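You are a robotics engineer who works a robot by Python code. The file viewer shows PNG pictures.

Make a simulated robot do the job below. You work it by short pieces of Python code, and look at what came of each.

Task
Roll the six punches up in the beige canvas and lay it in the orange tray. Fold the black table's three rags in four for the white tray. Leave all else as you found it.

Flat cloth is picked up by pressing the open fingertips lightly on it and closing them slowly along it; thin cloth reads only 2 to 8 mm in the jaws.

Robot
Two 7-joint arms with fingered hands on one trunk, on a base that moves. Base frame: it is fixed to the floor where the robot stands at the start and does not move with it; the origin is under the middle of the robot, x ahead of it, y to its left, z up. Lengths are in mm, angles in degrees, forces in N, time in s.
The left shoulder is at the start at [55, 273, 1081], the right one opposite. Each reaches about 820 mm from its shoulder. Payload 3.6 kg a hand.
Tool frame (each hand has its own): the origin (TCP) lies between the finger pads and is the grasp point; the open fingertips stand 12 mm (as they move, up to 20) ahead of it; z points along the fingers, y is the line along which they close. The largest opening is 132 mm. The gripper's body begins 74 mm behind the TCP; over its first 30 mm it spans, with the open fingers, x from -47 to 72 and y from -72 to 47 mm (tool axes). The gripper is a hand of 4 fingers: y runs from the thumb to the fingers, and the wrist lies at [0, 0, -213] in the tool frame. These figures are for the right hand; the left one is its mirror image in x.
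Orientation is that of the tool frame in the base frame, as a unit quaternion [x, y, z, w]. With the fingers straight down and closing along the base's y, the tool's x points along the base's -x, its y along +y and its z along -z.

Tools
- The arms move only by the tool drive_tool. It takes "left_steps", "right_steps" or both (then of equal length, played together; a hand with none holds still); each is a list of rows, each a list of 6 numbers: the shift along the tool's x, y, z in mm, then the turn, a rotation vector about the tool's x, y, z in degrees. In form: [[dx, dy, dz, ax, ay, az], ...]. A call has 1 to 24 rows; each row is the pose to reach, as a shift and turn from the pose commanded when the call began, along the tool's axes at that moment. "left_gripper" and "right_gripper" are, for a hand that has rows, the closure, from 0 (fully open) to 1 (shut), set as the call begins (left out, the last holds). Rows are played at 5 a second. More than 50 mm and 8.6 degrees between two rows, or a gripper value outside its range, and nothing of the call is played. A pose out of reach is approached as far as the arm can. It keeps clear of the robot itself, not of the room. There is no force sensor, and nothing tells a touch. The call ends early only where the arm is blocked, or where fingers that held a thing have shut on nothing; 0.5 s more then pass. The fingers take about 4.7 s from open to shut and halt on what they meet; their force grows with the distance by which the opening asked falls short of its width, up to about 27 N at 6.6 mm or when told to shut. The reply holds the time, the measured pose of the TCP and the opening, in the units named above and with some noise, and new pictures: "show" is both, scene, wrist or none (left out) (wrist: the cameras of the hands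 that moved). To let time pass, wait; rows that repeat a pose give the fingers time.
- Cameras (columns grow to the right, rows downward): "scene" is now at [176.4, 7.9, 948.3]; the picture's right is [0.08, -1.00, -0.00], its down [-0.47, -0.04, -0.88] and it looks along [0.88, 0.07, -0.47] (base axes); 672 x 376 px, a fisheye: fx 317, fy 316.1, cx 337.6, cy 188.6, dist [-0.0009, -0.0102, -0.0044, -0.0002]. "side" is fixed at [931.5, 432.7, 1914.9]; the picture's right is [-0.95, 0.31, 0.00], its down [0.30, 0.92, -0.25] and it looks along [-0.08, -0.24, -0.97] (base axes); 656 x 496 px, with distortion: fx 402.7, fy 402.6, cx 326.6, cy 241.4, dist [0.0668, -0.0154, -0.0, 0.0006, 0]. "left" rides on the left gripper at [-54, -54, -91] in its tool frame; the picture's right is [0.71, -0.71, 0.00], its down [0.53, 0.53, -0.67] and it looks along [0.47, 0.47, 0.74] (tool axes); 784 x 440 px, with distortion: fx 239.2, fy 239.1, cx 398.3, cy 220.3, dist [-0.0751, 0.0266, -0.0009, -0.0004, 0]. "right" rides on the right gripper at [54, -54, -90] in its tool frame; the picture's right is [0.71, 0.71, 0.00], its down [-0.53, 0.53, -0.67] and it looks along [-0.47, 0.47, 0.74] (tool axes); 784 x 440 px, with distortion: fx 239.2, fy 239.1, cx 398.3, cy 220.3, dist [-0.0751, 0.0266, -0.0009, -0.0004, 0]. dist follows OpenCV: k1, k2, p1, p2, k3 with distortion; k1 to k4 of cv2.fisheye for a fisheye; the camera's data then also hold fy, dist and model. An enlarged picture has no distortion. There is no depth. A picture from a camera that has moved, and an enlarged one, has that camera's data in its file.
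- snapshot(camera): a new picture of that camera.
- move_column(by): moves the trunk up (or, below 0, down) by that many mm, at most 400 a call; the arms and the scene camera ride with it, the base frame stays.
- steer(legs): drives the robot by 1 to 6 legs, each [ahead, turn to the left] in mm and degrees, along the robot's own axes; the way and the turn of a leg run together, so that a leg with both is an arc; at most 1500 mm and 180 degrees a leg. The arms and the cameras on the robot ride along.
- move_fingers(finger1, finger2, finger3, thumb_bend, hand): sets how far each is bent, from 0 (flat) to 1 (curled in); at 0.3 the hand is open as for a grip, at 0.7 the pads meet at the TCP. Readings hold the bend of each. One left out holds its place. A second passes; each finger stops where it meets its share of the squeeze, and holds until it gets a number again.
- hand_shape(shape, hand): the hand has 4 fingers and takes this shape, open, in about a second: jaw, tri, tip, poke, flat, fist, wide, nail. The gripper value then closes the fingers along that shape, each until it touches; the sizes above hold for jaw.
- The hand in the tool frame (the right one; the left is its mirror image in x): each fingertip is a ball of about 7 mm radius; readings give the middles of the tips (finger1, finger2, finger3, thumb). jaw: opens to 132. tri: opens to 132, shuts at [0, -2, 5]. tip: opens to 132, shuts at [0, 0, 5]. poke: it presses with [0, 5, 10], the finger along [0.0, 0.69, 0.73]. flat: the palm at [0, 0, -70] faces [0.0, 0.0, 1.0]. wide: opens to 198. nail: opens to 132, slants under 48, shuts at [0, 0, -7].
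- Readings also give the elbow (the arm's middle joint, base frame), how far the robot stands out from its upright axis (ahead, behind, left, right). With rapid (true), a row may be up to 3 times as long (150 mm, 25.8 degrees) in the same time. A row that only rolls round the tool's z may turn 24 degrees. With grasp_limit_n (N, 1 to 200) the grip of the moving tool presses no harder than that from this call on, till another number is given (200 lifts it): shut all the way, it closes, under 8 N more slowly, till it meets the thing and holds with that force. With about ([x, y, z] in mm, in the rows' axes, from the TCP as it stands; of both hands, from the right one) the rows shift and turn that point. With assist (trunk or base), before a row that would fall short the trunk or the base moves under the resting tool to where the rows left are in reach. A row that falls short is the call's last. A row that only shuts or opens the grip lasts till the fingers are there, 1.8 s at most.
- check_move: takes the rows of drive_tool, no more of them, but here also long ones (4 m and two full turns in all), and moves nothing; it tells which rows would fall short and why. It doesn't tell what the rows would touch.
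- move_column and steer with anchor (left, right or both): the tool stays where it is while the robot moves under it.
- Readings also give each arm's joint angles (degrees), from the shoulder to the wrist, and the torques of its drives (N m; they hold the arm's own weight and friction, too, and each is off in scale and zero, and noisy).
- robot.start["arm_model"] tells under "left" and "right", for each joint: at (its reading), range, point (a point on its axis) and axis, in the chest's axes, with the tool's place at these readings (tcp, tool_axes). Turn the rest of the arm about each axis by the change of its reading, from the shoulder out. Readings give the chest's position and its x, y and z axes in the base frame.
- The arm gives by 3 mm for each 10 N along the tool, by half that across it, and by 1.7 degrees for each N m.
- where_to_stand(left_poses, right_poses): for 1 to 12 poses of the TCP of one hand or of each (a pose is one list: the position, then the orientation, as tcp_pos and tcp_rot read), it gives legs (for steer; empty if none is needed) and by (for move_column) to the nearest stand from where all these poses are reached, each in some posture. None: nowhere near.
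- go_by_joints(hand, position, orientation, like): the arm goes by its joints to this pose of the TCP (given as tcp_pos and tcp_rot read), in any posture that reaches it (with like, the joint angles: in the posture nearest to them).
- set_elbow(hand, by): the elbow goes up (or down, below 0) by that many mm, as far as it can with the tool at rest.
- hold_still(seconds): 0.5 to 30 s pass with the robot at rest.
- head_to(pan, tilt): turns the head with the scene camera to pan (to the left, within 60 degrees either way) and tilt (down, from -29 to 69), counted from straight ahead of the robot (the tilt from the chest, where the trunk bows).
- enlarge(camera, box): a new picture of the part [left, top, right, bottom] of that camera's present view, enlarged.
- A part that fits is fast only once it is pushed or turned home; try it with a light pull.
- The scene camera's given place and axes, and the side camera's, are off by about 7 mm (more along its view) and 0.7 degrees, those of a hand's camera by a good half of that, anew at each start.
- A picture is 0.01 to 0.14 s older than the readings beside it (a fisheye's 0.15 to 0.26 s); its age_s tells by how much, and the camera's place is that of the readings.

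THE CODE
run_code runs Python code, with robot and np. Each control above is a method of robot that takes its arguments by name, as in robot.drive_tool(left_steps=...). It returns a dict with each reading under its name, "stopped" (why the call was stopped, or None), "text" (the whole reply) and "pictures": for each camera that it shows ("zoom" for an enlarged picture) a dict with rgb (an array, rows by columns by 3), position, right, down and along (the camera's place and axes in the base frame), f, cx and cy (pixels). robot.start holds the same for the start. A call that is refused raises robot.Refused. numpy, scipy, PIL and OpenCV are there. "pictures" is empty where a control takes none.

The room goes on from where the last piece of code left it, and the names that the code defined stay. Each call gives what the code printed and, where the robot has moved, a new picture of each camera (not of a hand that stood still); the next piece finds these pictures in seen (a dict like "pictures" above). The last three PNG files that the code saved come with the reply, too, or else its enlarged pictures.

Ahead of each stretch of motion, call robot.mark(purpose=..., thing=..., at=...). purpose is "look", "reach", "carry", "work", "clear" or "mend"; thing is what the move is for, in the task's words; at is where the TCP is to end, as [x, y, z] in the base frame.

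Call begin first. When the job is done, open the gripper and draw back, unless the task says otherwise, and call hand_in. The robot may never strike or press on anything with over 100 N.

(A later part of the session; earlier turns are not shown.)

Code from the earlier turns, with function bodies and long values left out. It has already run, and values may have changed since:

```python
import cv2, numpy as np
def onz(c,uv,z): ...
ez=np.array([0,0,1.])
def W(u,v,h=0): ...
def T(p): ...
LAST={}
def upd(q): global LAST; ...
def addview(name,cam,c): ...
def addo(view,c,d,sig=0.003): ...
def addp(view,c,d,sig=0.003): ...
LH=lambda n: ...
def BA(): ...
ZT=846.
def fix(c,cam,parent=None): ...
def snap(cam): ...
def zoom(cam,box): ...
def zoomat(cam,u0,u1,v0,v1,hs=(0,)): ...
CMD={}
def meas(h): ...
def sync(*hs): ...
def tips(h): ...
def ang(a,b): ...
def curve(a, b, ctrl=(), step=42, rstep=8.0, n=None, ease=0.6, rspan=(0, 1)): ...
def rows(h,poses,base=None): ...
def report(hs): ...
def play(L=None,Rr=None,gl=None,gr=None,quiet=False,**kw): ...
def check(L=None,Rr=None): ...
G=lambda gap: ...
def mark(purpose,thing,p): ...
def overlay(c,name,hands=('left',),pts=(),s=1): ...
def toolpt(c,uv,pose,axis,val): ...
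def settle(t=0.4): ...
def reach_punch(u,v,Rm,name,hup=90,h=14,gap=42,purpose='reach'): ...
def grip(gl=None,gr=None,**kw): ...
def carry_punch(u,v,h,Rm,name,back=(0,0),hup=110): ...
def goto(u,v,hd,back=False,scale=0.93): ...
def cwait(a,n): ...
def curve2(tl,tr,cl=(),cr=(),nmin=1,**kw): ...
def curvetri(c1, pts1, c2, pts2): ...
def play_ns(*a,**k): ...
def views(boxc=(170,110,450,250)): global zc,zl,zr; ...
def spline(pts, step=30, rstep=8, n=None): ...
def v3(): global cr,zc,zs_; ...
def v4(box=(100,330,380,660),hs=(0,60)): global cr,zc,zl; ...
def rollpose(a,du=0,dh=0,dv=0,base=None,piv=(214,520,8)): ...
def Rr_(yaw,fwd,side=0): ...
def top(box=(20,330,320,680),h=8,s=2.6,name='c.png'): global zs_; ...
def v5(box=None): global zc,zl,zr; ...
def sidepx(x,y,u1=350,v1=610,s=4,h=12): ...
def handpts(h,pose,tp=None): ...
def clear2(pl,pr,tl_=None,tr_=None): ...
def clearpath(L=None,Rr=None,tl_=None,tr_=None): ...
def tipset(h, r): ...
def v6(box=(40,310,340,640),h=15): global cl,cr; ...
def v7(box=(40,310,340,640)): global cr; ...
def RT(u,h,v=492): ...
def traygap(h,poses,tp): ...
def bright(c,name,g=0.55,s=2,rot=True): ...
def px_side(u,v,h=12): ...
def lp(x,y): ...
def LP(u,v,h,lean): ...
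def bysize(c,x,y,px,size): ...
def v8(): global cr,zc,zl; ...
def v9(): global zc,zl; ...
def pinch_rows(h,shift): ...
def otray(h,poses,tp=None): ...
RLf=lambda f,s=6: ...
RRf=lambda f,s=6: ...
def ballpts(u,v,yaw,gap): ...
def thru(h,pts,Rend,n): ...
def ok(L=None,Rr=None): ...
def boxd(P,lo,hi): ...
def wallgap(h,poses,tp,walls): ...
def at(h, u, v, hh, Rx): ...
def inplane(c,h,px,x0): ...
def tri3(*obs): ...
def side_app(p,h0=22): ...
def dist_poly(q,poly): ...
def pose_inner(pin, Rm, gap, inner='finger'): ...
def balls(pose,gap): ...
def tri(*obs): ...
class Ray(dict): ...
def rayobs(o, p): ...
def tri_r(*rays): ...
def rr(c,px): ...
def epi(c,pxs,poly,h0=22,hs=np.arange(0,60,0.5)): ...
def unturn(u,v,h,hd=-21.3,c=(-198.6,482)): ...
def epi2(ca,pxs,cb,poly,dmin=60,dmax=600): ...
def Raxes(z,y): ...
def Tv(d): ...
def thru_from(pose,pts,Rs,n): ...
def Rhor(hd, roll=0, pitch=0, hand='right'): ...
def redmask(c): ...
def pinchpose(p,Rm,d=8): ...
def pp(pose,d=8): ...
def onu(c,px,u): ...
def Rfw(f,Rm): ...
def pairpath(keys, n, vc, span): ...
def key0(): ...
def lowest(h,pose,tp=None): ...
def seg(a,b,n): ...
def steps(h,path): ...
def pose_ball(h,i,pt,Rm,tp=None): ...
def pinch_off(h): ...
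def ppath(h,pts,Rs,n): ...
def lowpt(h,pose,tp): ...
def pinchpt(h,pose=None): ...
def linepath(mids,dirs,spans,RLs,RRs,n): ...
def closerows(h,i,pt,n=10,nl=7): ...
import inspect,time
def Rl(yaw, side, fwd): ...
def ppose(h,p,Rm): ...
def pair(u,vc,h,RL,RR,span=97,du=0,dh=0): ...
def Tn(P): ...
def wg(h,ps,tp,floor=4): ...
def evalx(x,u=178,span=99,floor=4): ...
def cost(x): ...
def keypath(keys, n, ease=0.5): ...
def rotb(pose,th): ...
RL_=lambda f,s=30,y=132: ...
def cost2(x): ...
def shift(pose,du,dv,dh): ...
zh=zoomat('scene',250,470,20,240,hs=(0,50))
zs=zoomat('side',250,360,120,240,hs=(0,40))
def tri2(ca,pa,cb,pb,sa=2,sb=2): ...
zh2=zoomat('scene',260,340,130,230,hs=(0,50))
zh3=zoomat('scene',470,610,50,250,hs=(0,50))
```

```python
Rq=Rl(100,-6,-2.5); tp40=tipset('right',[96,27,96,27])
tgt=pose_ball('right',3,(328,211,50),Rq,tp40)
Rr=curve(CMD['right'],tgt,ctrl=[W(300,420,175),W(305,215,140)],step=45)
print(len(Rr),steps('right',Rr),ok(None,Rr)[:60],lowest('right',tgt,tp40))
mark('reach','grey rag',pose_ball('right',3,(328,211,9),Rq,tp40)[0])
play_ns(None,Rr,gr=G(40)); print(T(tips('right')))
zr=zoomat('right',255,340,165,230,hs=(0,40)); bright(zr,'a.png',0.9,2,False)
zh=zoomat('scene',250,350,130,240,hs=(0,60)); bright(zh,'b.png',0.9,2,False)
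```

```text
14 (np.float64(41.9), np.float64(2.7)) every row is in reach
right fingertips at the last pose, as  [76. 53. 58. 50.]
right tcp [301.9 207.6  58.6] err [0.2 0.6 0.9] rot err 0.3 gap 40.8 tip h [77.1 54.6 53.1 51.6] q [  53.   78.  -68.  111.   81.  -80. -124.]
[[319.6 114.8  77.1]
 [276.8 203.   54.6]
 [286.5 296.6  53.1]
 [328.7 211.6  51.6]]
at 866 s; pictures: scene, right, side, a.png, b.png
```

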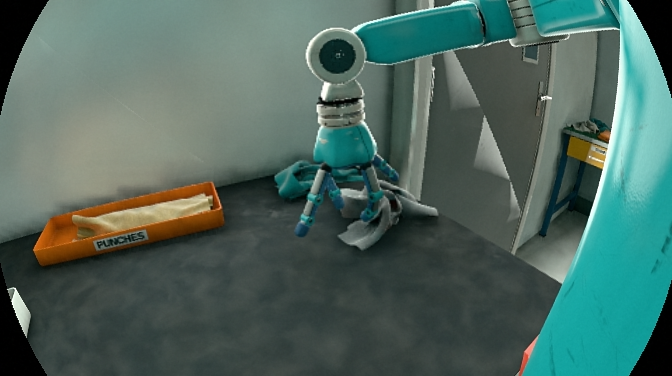

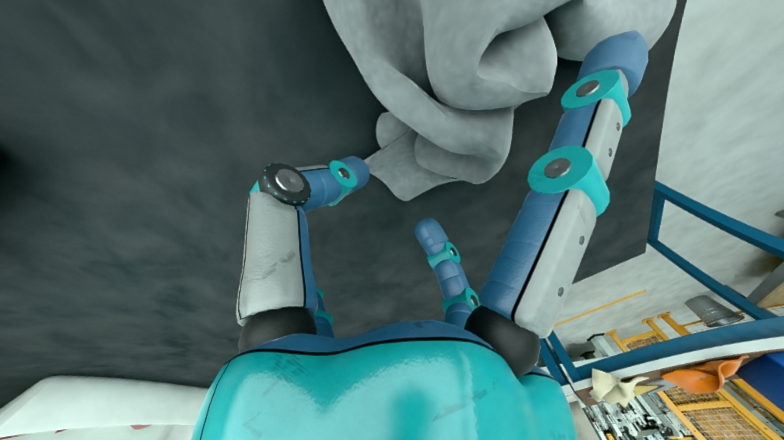

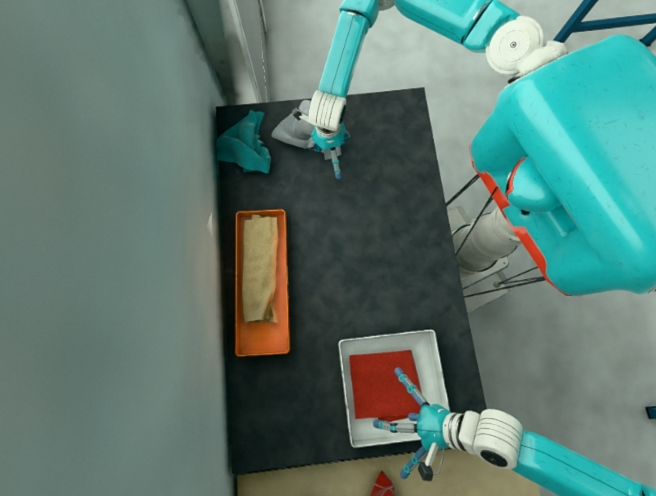

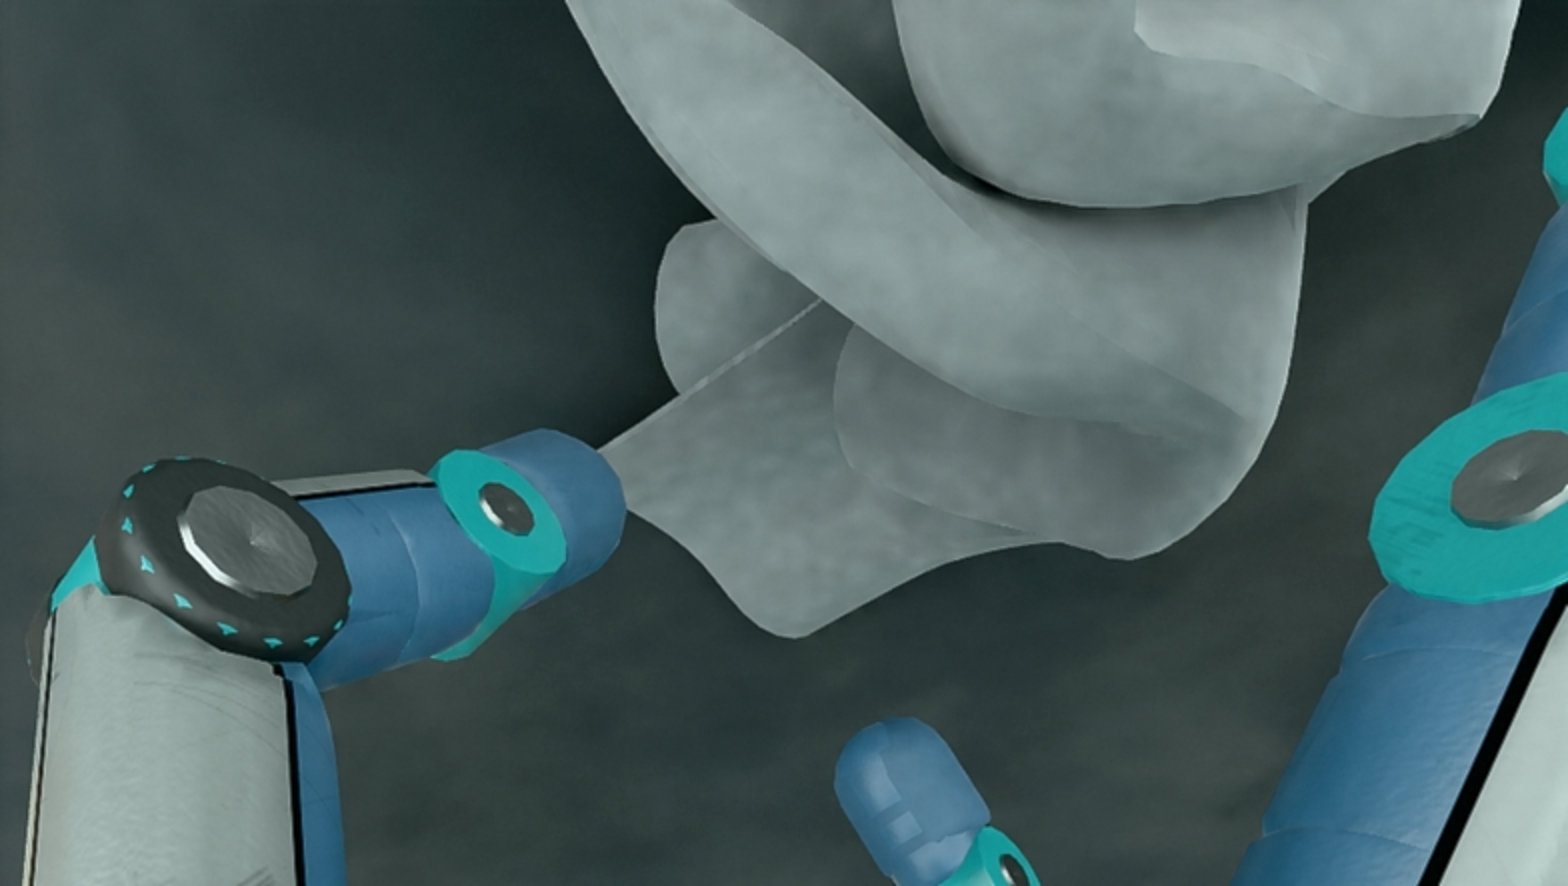

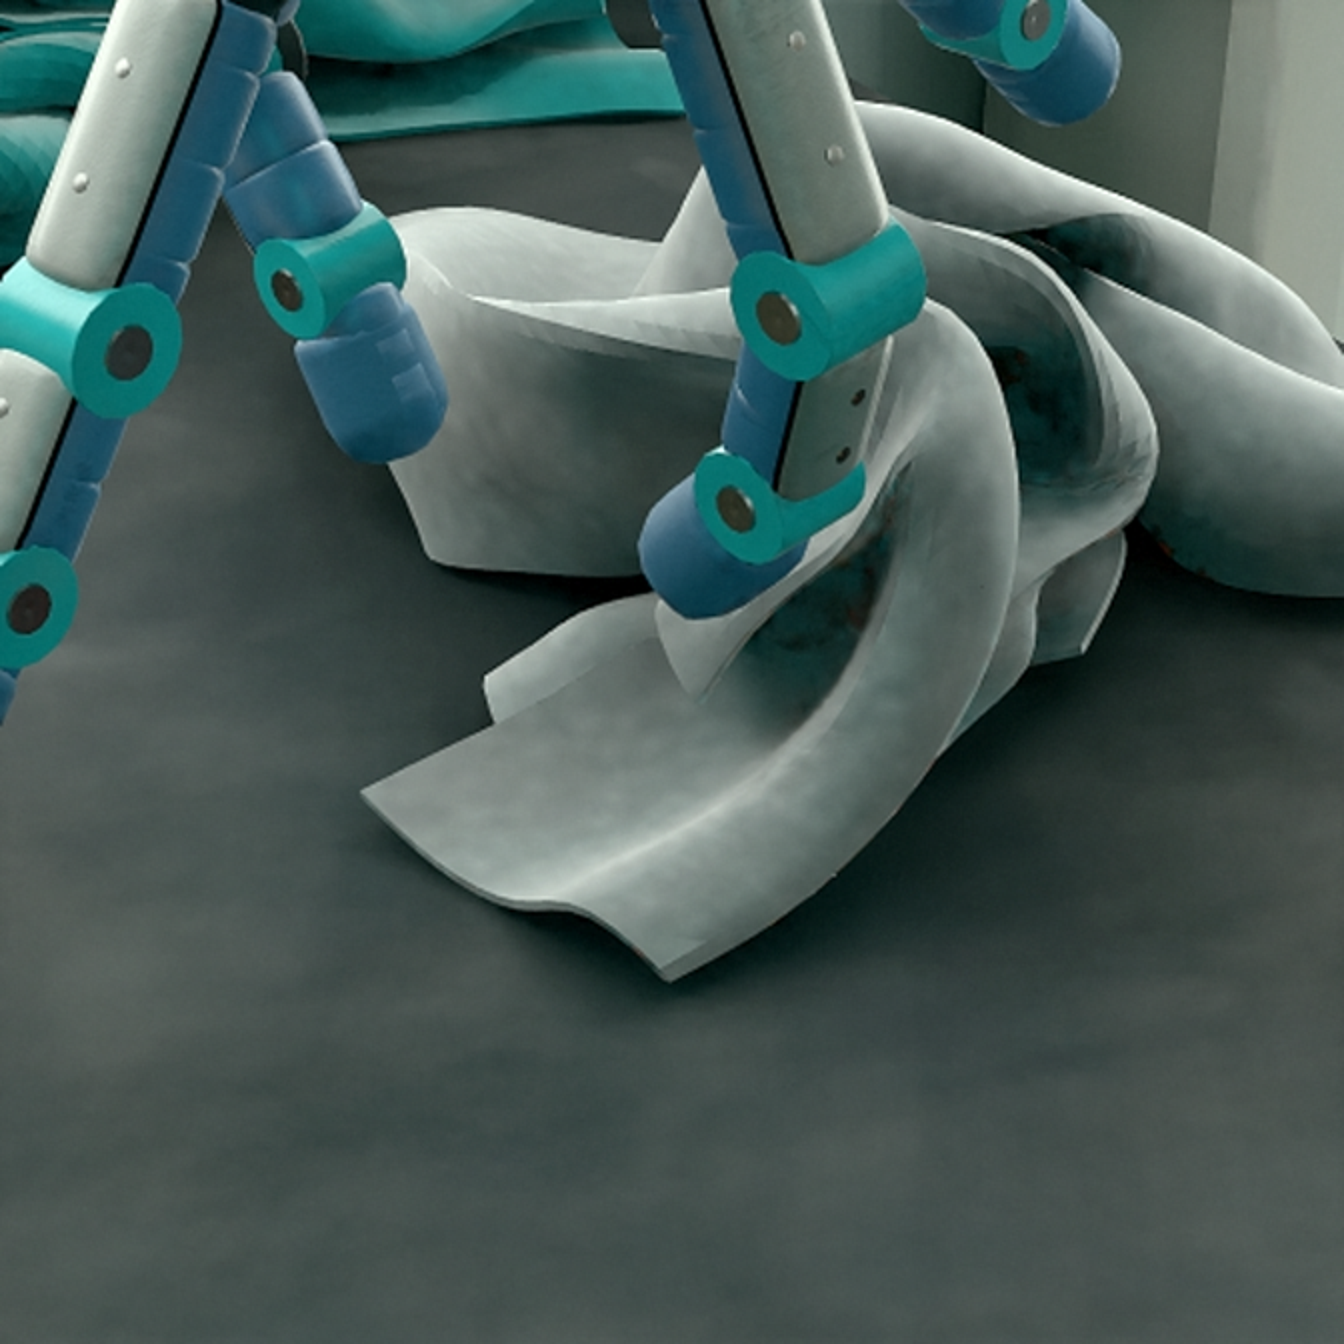

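```python
for px,h in (((820,300),11),((680,395),10),((600,450),9),((630,510),8),((700,565),10),((790,637),17),((855,470),21),((660,300),8),((690,225),8)): print(px,T(onz(zr,(px[0]/2,px[1]/2),ZT+h)))
print(tri2(zr,(790,637),zh,(570,905)),tri2(zr,(855,470),zh,(695,700)),tri2(zr,(690,225),zh,(485,680)))
```

```text
(820, 300) [315.5 181.6  11. ]
(680, 395) [316.1 204.   10. ]
(600, 450) [316.2 218.1   9. ]
(630, 510) [305.8 221.2   8. ]
(700, 565) [292.7 218.2  10. ]
(790, 637) [277.4 213.   17. ]
(855, 470) [297.5 189.5  21. ]
(660, 300) [327.2 198.6   8. ]
(690, 225) [332.2 189.9   8. ]
(array([273.7, 213.5,  12.5]), [1.0, 1.0]) (array([293.9, 185.9,  19.6]), [4.6, 4.6]) (array([330.4, 188.9,   4.7]), [1.7, 1.7])
at 866 s; pictures: none, as the robot has not moved
```

```python
Rq=Rl(100,-5,-2.5)
ps=pose_ball('right',3,(334,211,9.0),Rq); print(lowest('right',ps))
path=curve(CMD['right'],ps,ctrl=[ps[0]+25*ez],step=14)
play_ns(None,path); print(T(tips('right')))
dv=Rq.apply([0,1,0]); dv=dv-ez*(dv@ez); dv/=np.linalg.norm(dv)
path=[(ps[0]+dv*s,Rq) for s in (1.5,4,6.5,9,11.5,14,16,17,17,17,17)]
play_ns(None,path,gr=1)
print(T(tips('right')),np.round(LAST['right_fingertips'],1))
zr=zoom('right',[290,110,520,290]); bright(zr,'a.png',0.9,2,False)
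zh=zoomat('scene',250,350,130,240,hs=(0,60)); bright(zh,'b.png',0.9,2,False)
```

```text
[32. 12. 12.  9.]
right tcp [307.8 207.1  17.1] err [0.6 0.2 1.2] rot err 0.3 gap 40.8 tip h [35.2 13.1 13.3 10.1] q [  49.   74.  -69.  106.   78.  -76. -126.]
[[324.3 113.9  35.2]
 [282.7 202.6  13.1]
 [292.4 296.2  13.3]
 [334.6 211.2  10.1]]
right tcp [291.5 204.7  19.6] err [1.  0.7 3.7] rot err 0.3 gap 0.0 tip h [29.  12.2 13.8 14.1] q [  48.   76.  -69.  111.   77.  -75. -124.]
[[307.6 119.3  29. ]
 [286.8 202.7  12.2]
 [275.9 289.   13.8]
 [292.  204.5  14.1]] [[ 87.4  -0.5  -2.3]
 [  0.5   4.5   7.8]
 [-85.9   0.4  -1.2]
 [ -0.2  -0.9   5.5]]
at 870 s; pictures: scene, right, side, a.png, b.png
```

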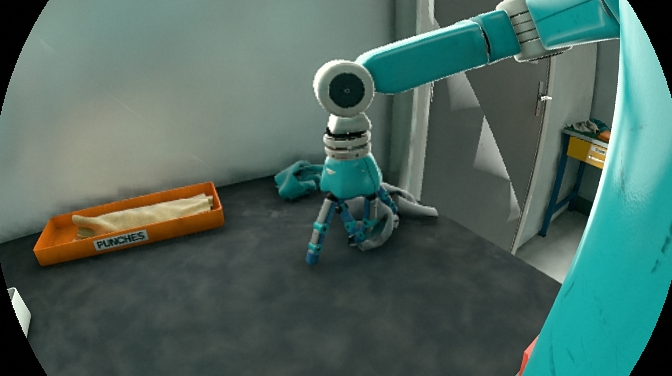

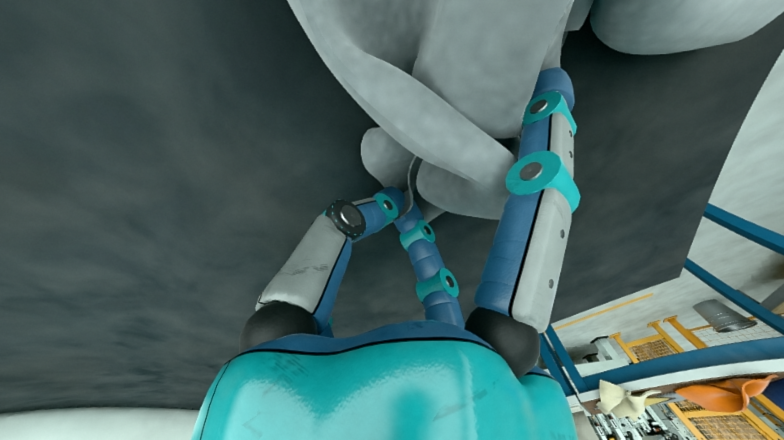

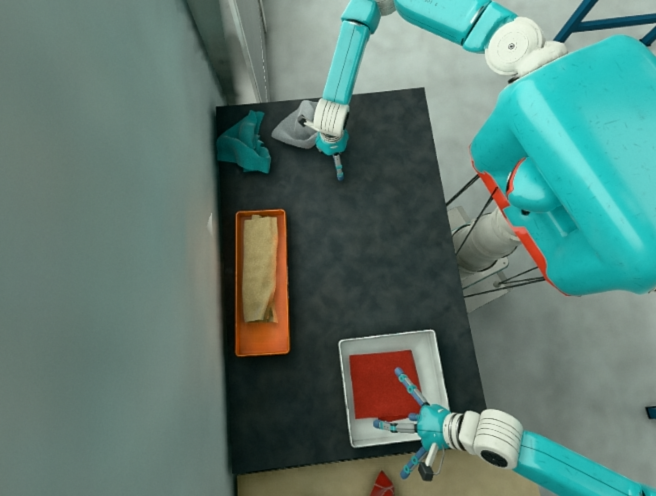

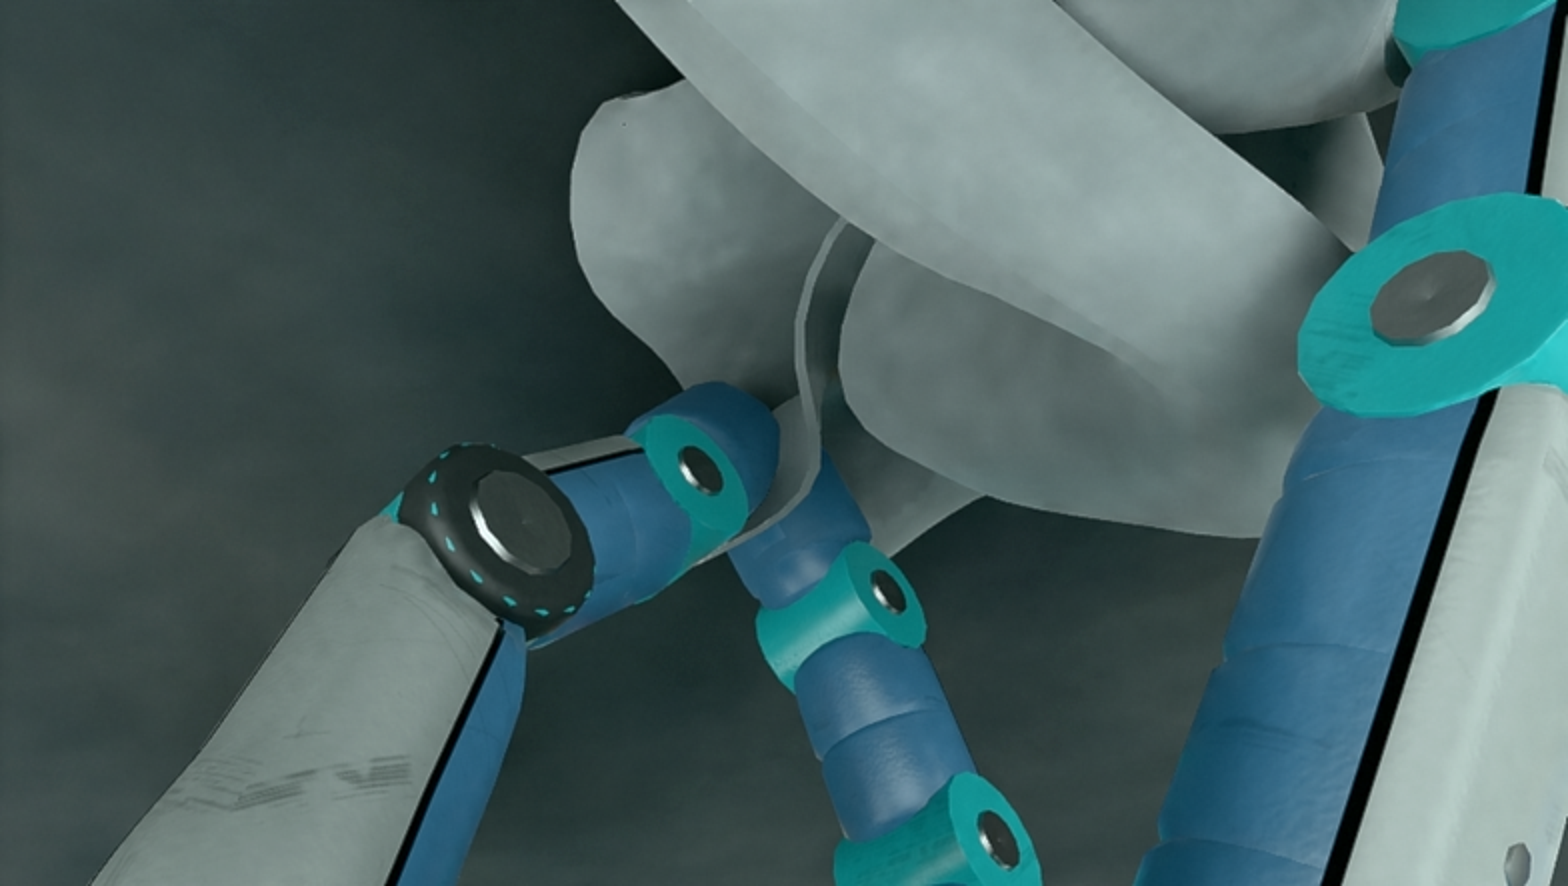

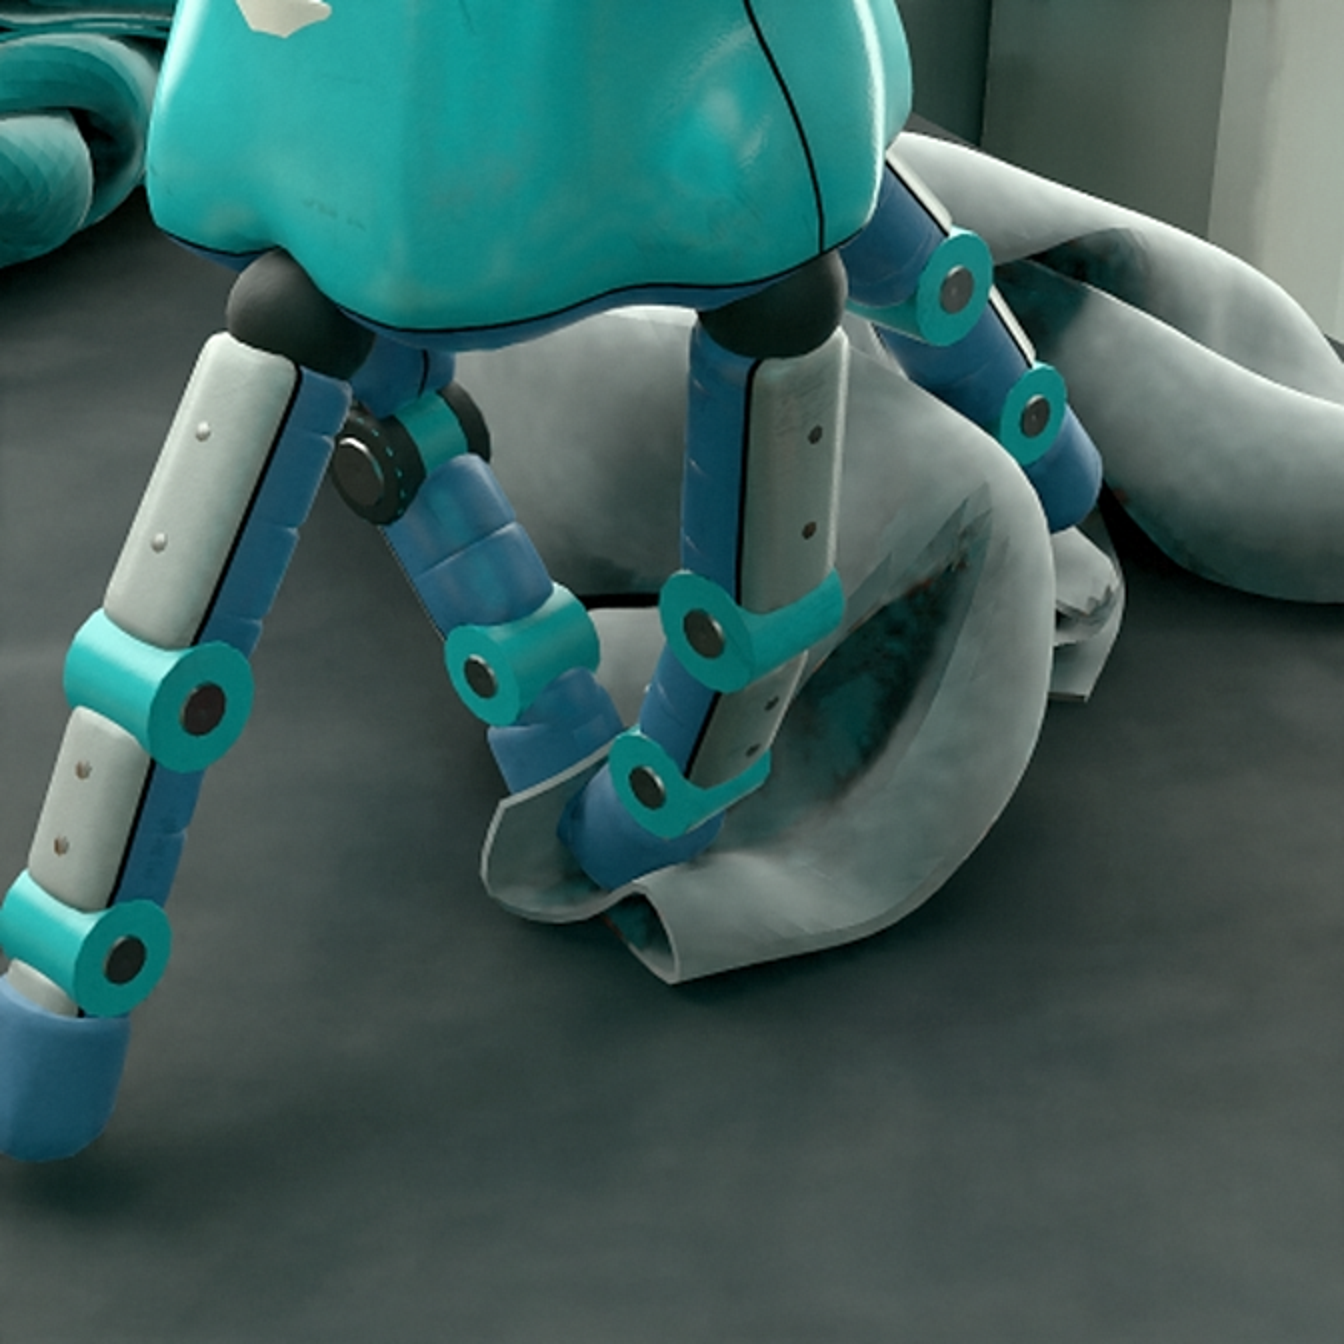

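```python
tr=ppose('right',(265,450,445),Rl(105,35,10)); tl=(W(225,650,290),Rhor(-80,0,0,'left'))
a_=curve(CMD['right'],tr,ctrl=[W(300,215,230),W(285,300,440)],step=36,rspan=(0.1,1)); b_=curve(CMD['left'],tl,ctrl=[W(230,850,270)],step=36,rstep=7)
n=max(len(a_),len(b_)); Rr=curve(CMD['right'],tr,ctrl=[W(300,215,230),W(285,300,440)],n=n,rspan=(0.1,1),ease=1.5); L=curve(CMD['left'],tl,ctrl=[W(230,850,270)],n=n)
print(n,steps('left',L),steps('right',Rr),min(clearpath(L,Rr))); s=ok(L,Rr); print(s[:300])
if s.startswith('every'):
    mark('carry','grey rag',tr[0]); play_ns(L,Rr,gl=G(40))
    q=upd(robot.head_to(pan=-18,tilt=3)); sync('left','right')
    time.sleep(1.5)
    zh=zoomat('scene',240,290,380,520,hs=(10,460)); bright(zh,'a.png',0.9,2,False)
    cl=snap('left'); bright(cl,'b.png',0.9,2,False)
```

```text
17 (np.float64(19.1), np.float64(6.0)) (np.float64(40.2), np.float64(3.5)) 167
every row is in reach
left fingertips at the last pose, as now bent (base frame): [[774.0, 407.0, 1039.0], [717.0, 394.0, 1135.0], [774.0, 406.0, 1231.0], [831.0, 391.0, 1135.0]]
right fingertips at the last pose, as now bent (base frame): [[786.0, 124.0, 1256.0], [768.0, 195.0, 1290.0], [757.0, 260
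left tcp [225.6 650.1 289.1] err [ 0.6  0.1 -0.9] rot err 0.2 gap 40.4 tip h [195.  290.1 385.8 289.6] q [ 55.  44. -48.  89. -27.  54.   8.]
right tcp [265.5 448.1 451.7] err [-0.2  1.4  0.7] rot err 0.4 gap 0.0 tip h [411.1 443.4 486.1 448. ] q [  92.   69.  -44.  110.  109.  -82. -109.]
at 878 s; pictures: scene, right, left, side, a.png, b.png
```

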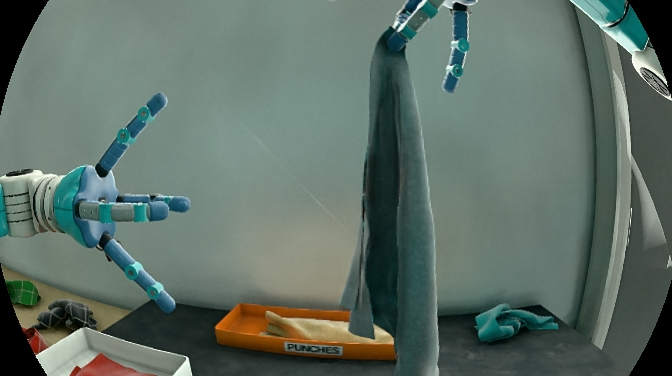

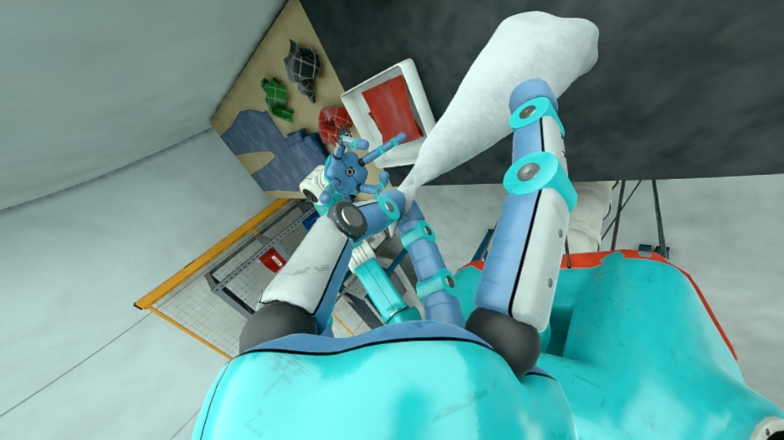

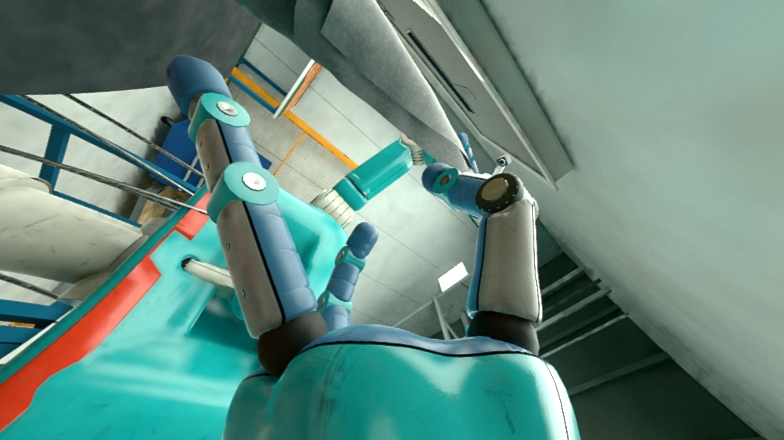

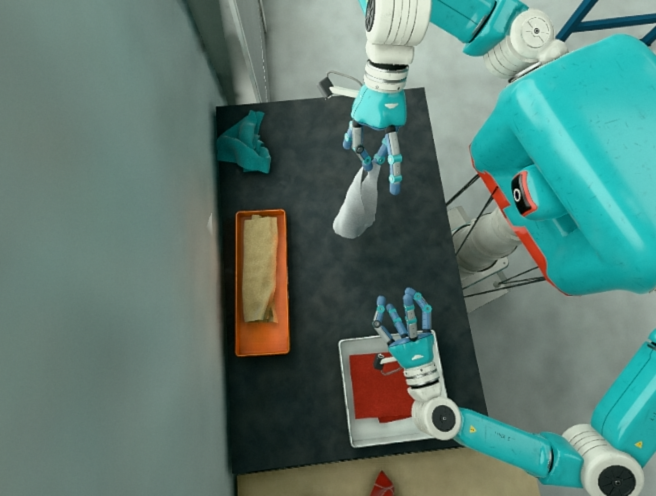

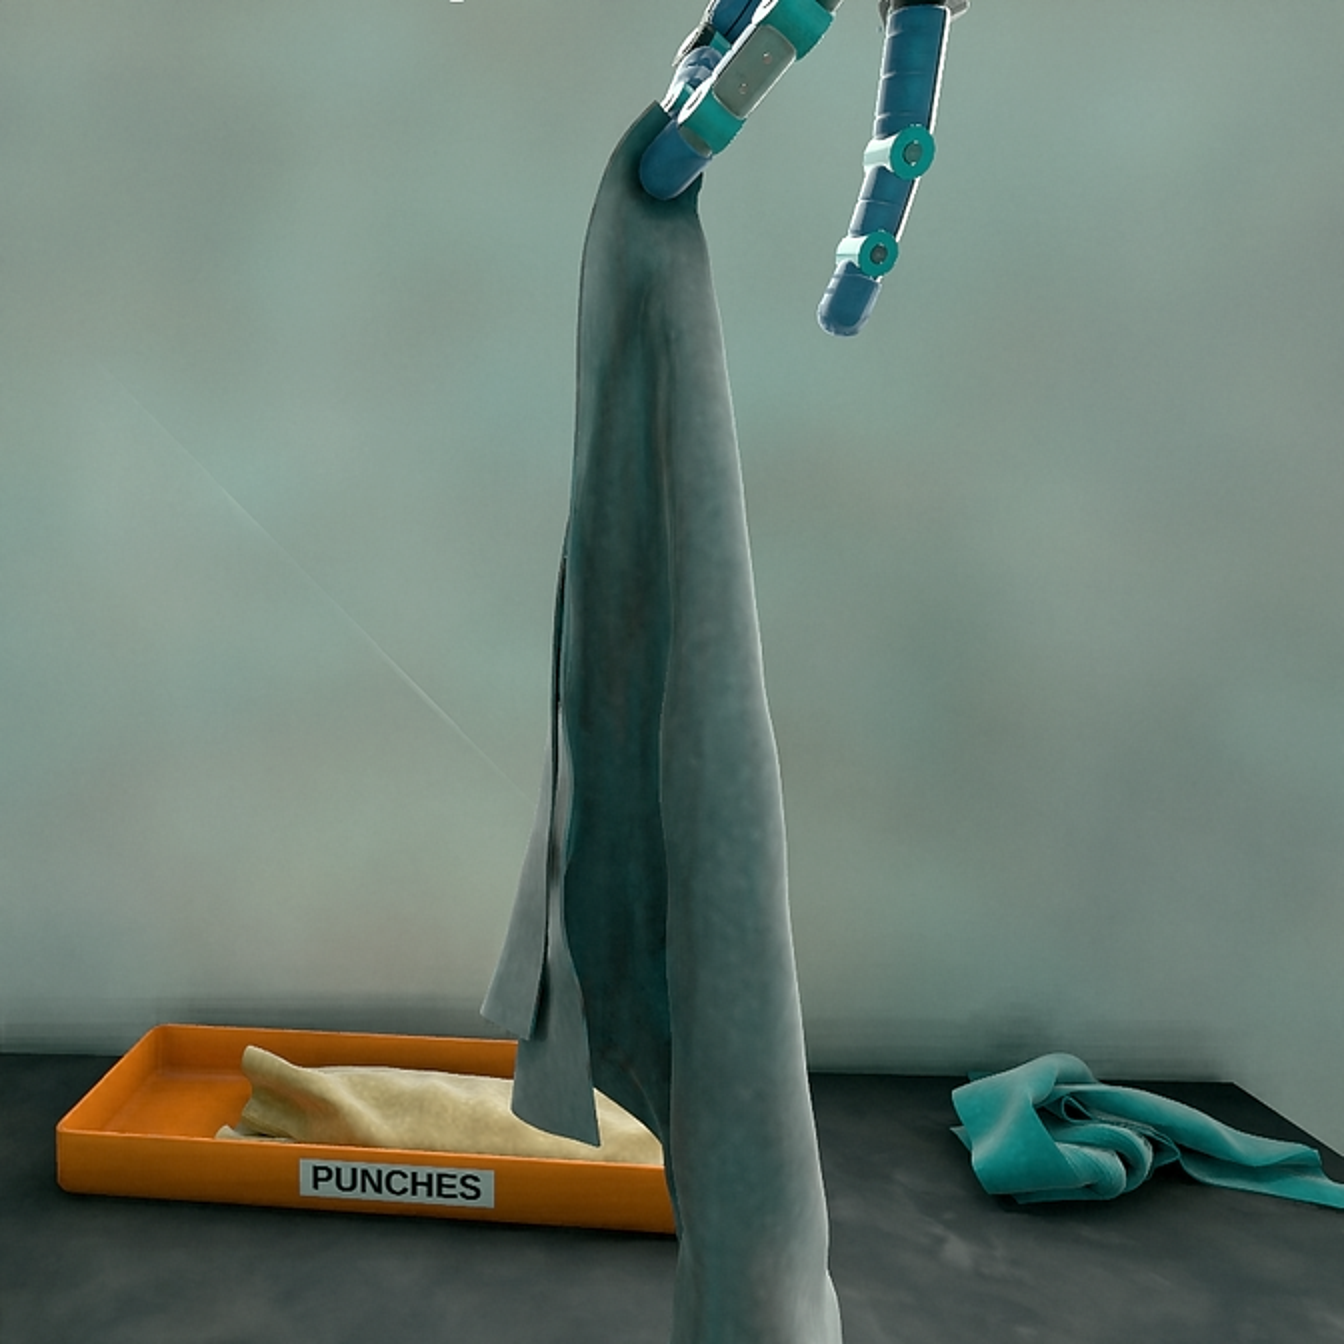

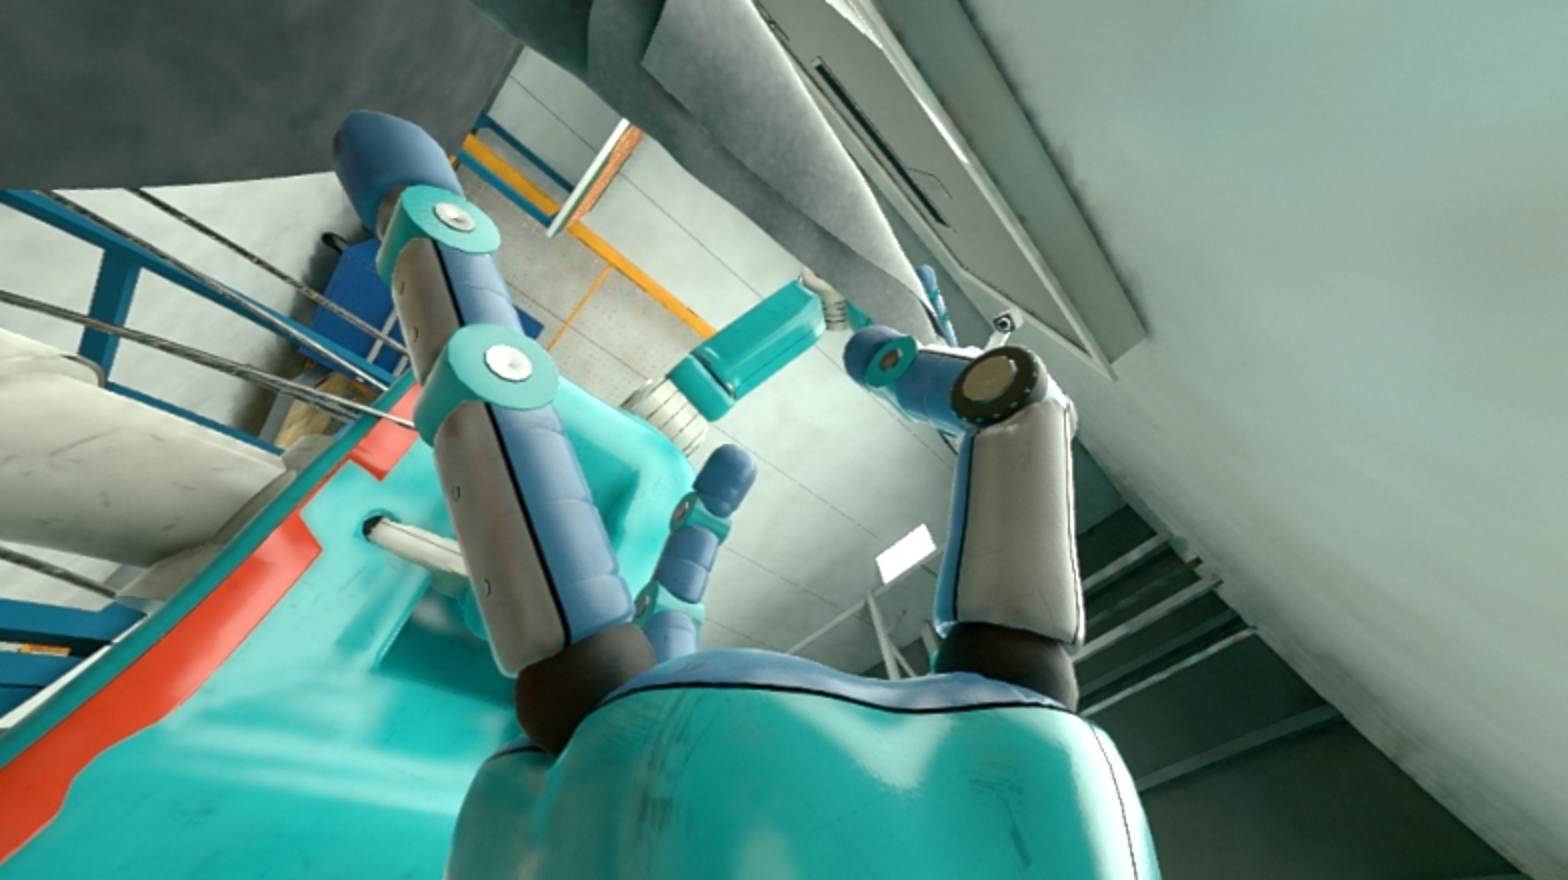

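```python
zl=zoom('left',[270,0,500,190]); bright(zl,'a.png',0.8,2,False)
zh=zoomat('scene',240,290,420,500,hs=(130,470)); bright(zh,'b.png',0.7,2,False)
zs=zoomat('side',210,320,400,510,hs=(100,450)); bright(zs,'c.png',1.0,2,False)
print(T(zl['position']),T(zh['position']),pinchpt('right'))
```

```text
[264.9 750.8 232.6] [-19.1 487.  316.2] [263.3 450.6 445.6]
at 878 s; pictures: a.png, b.png, c.png
```

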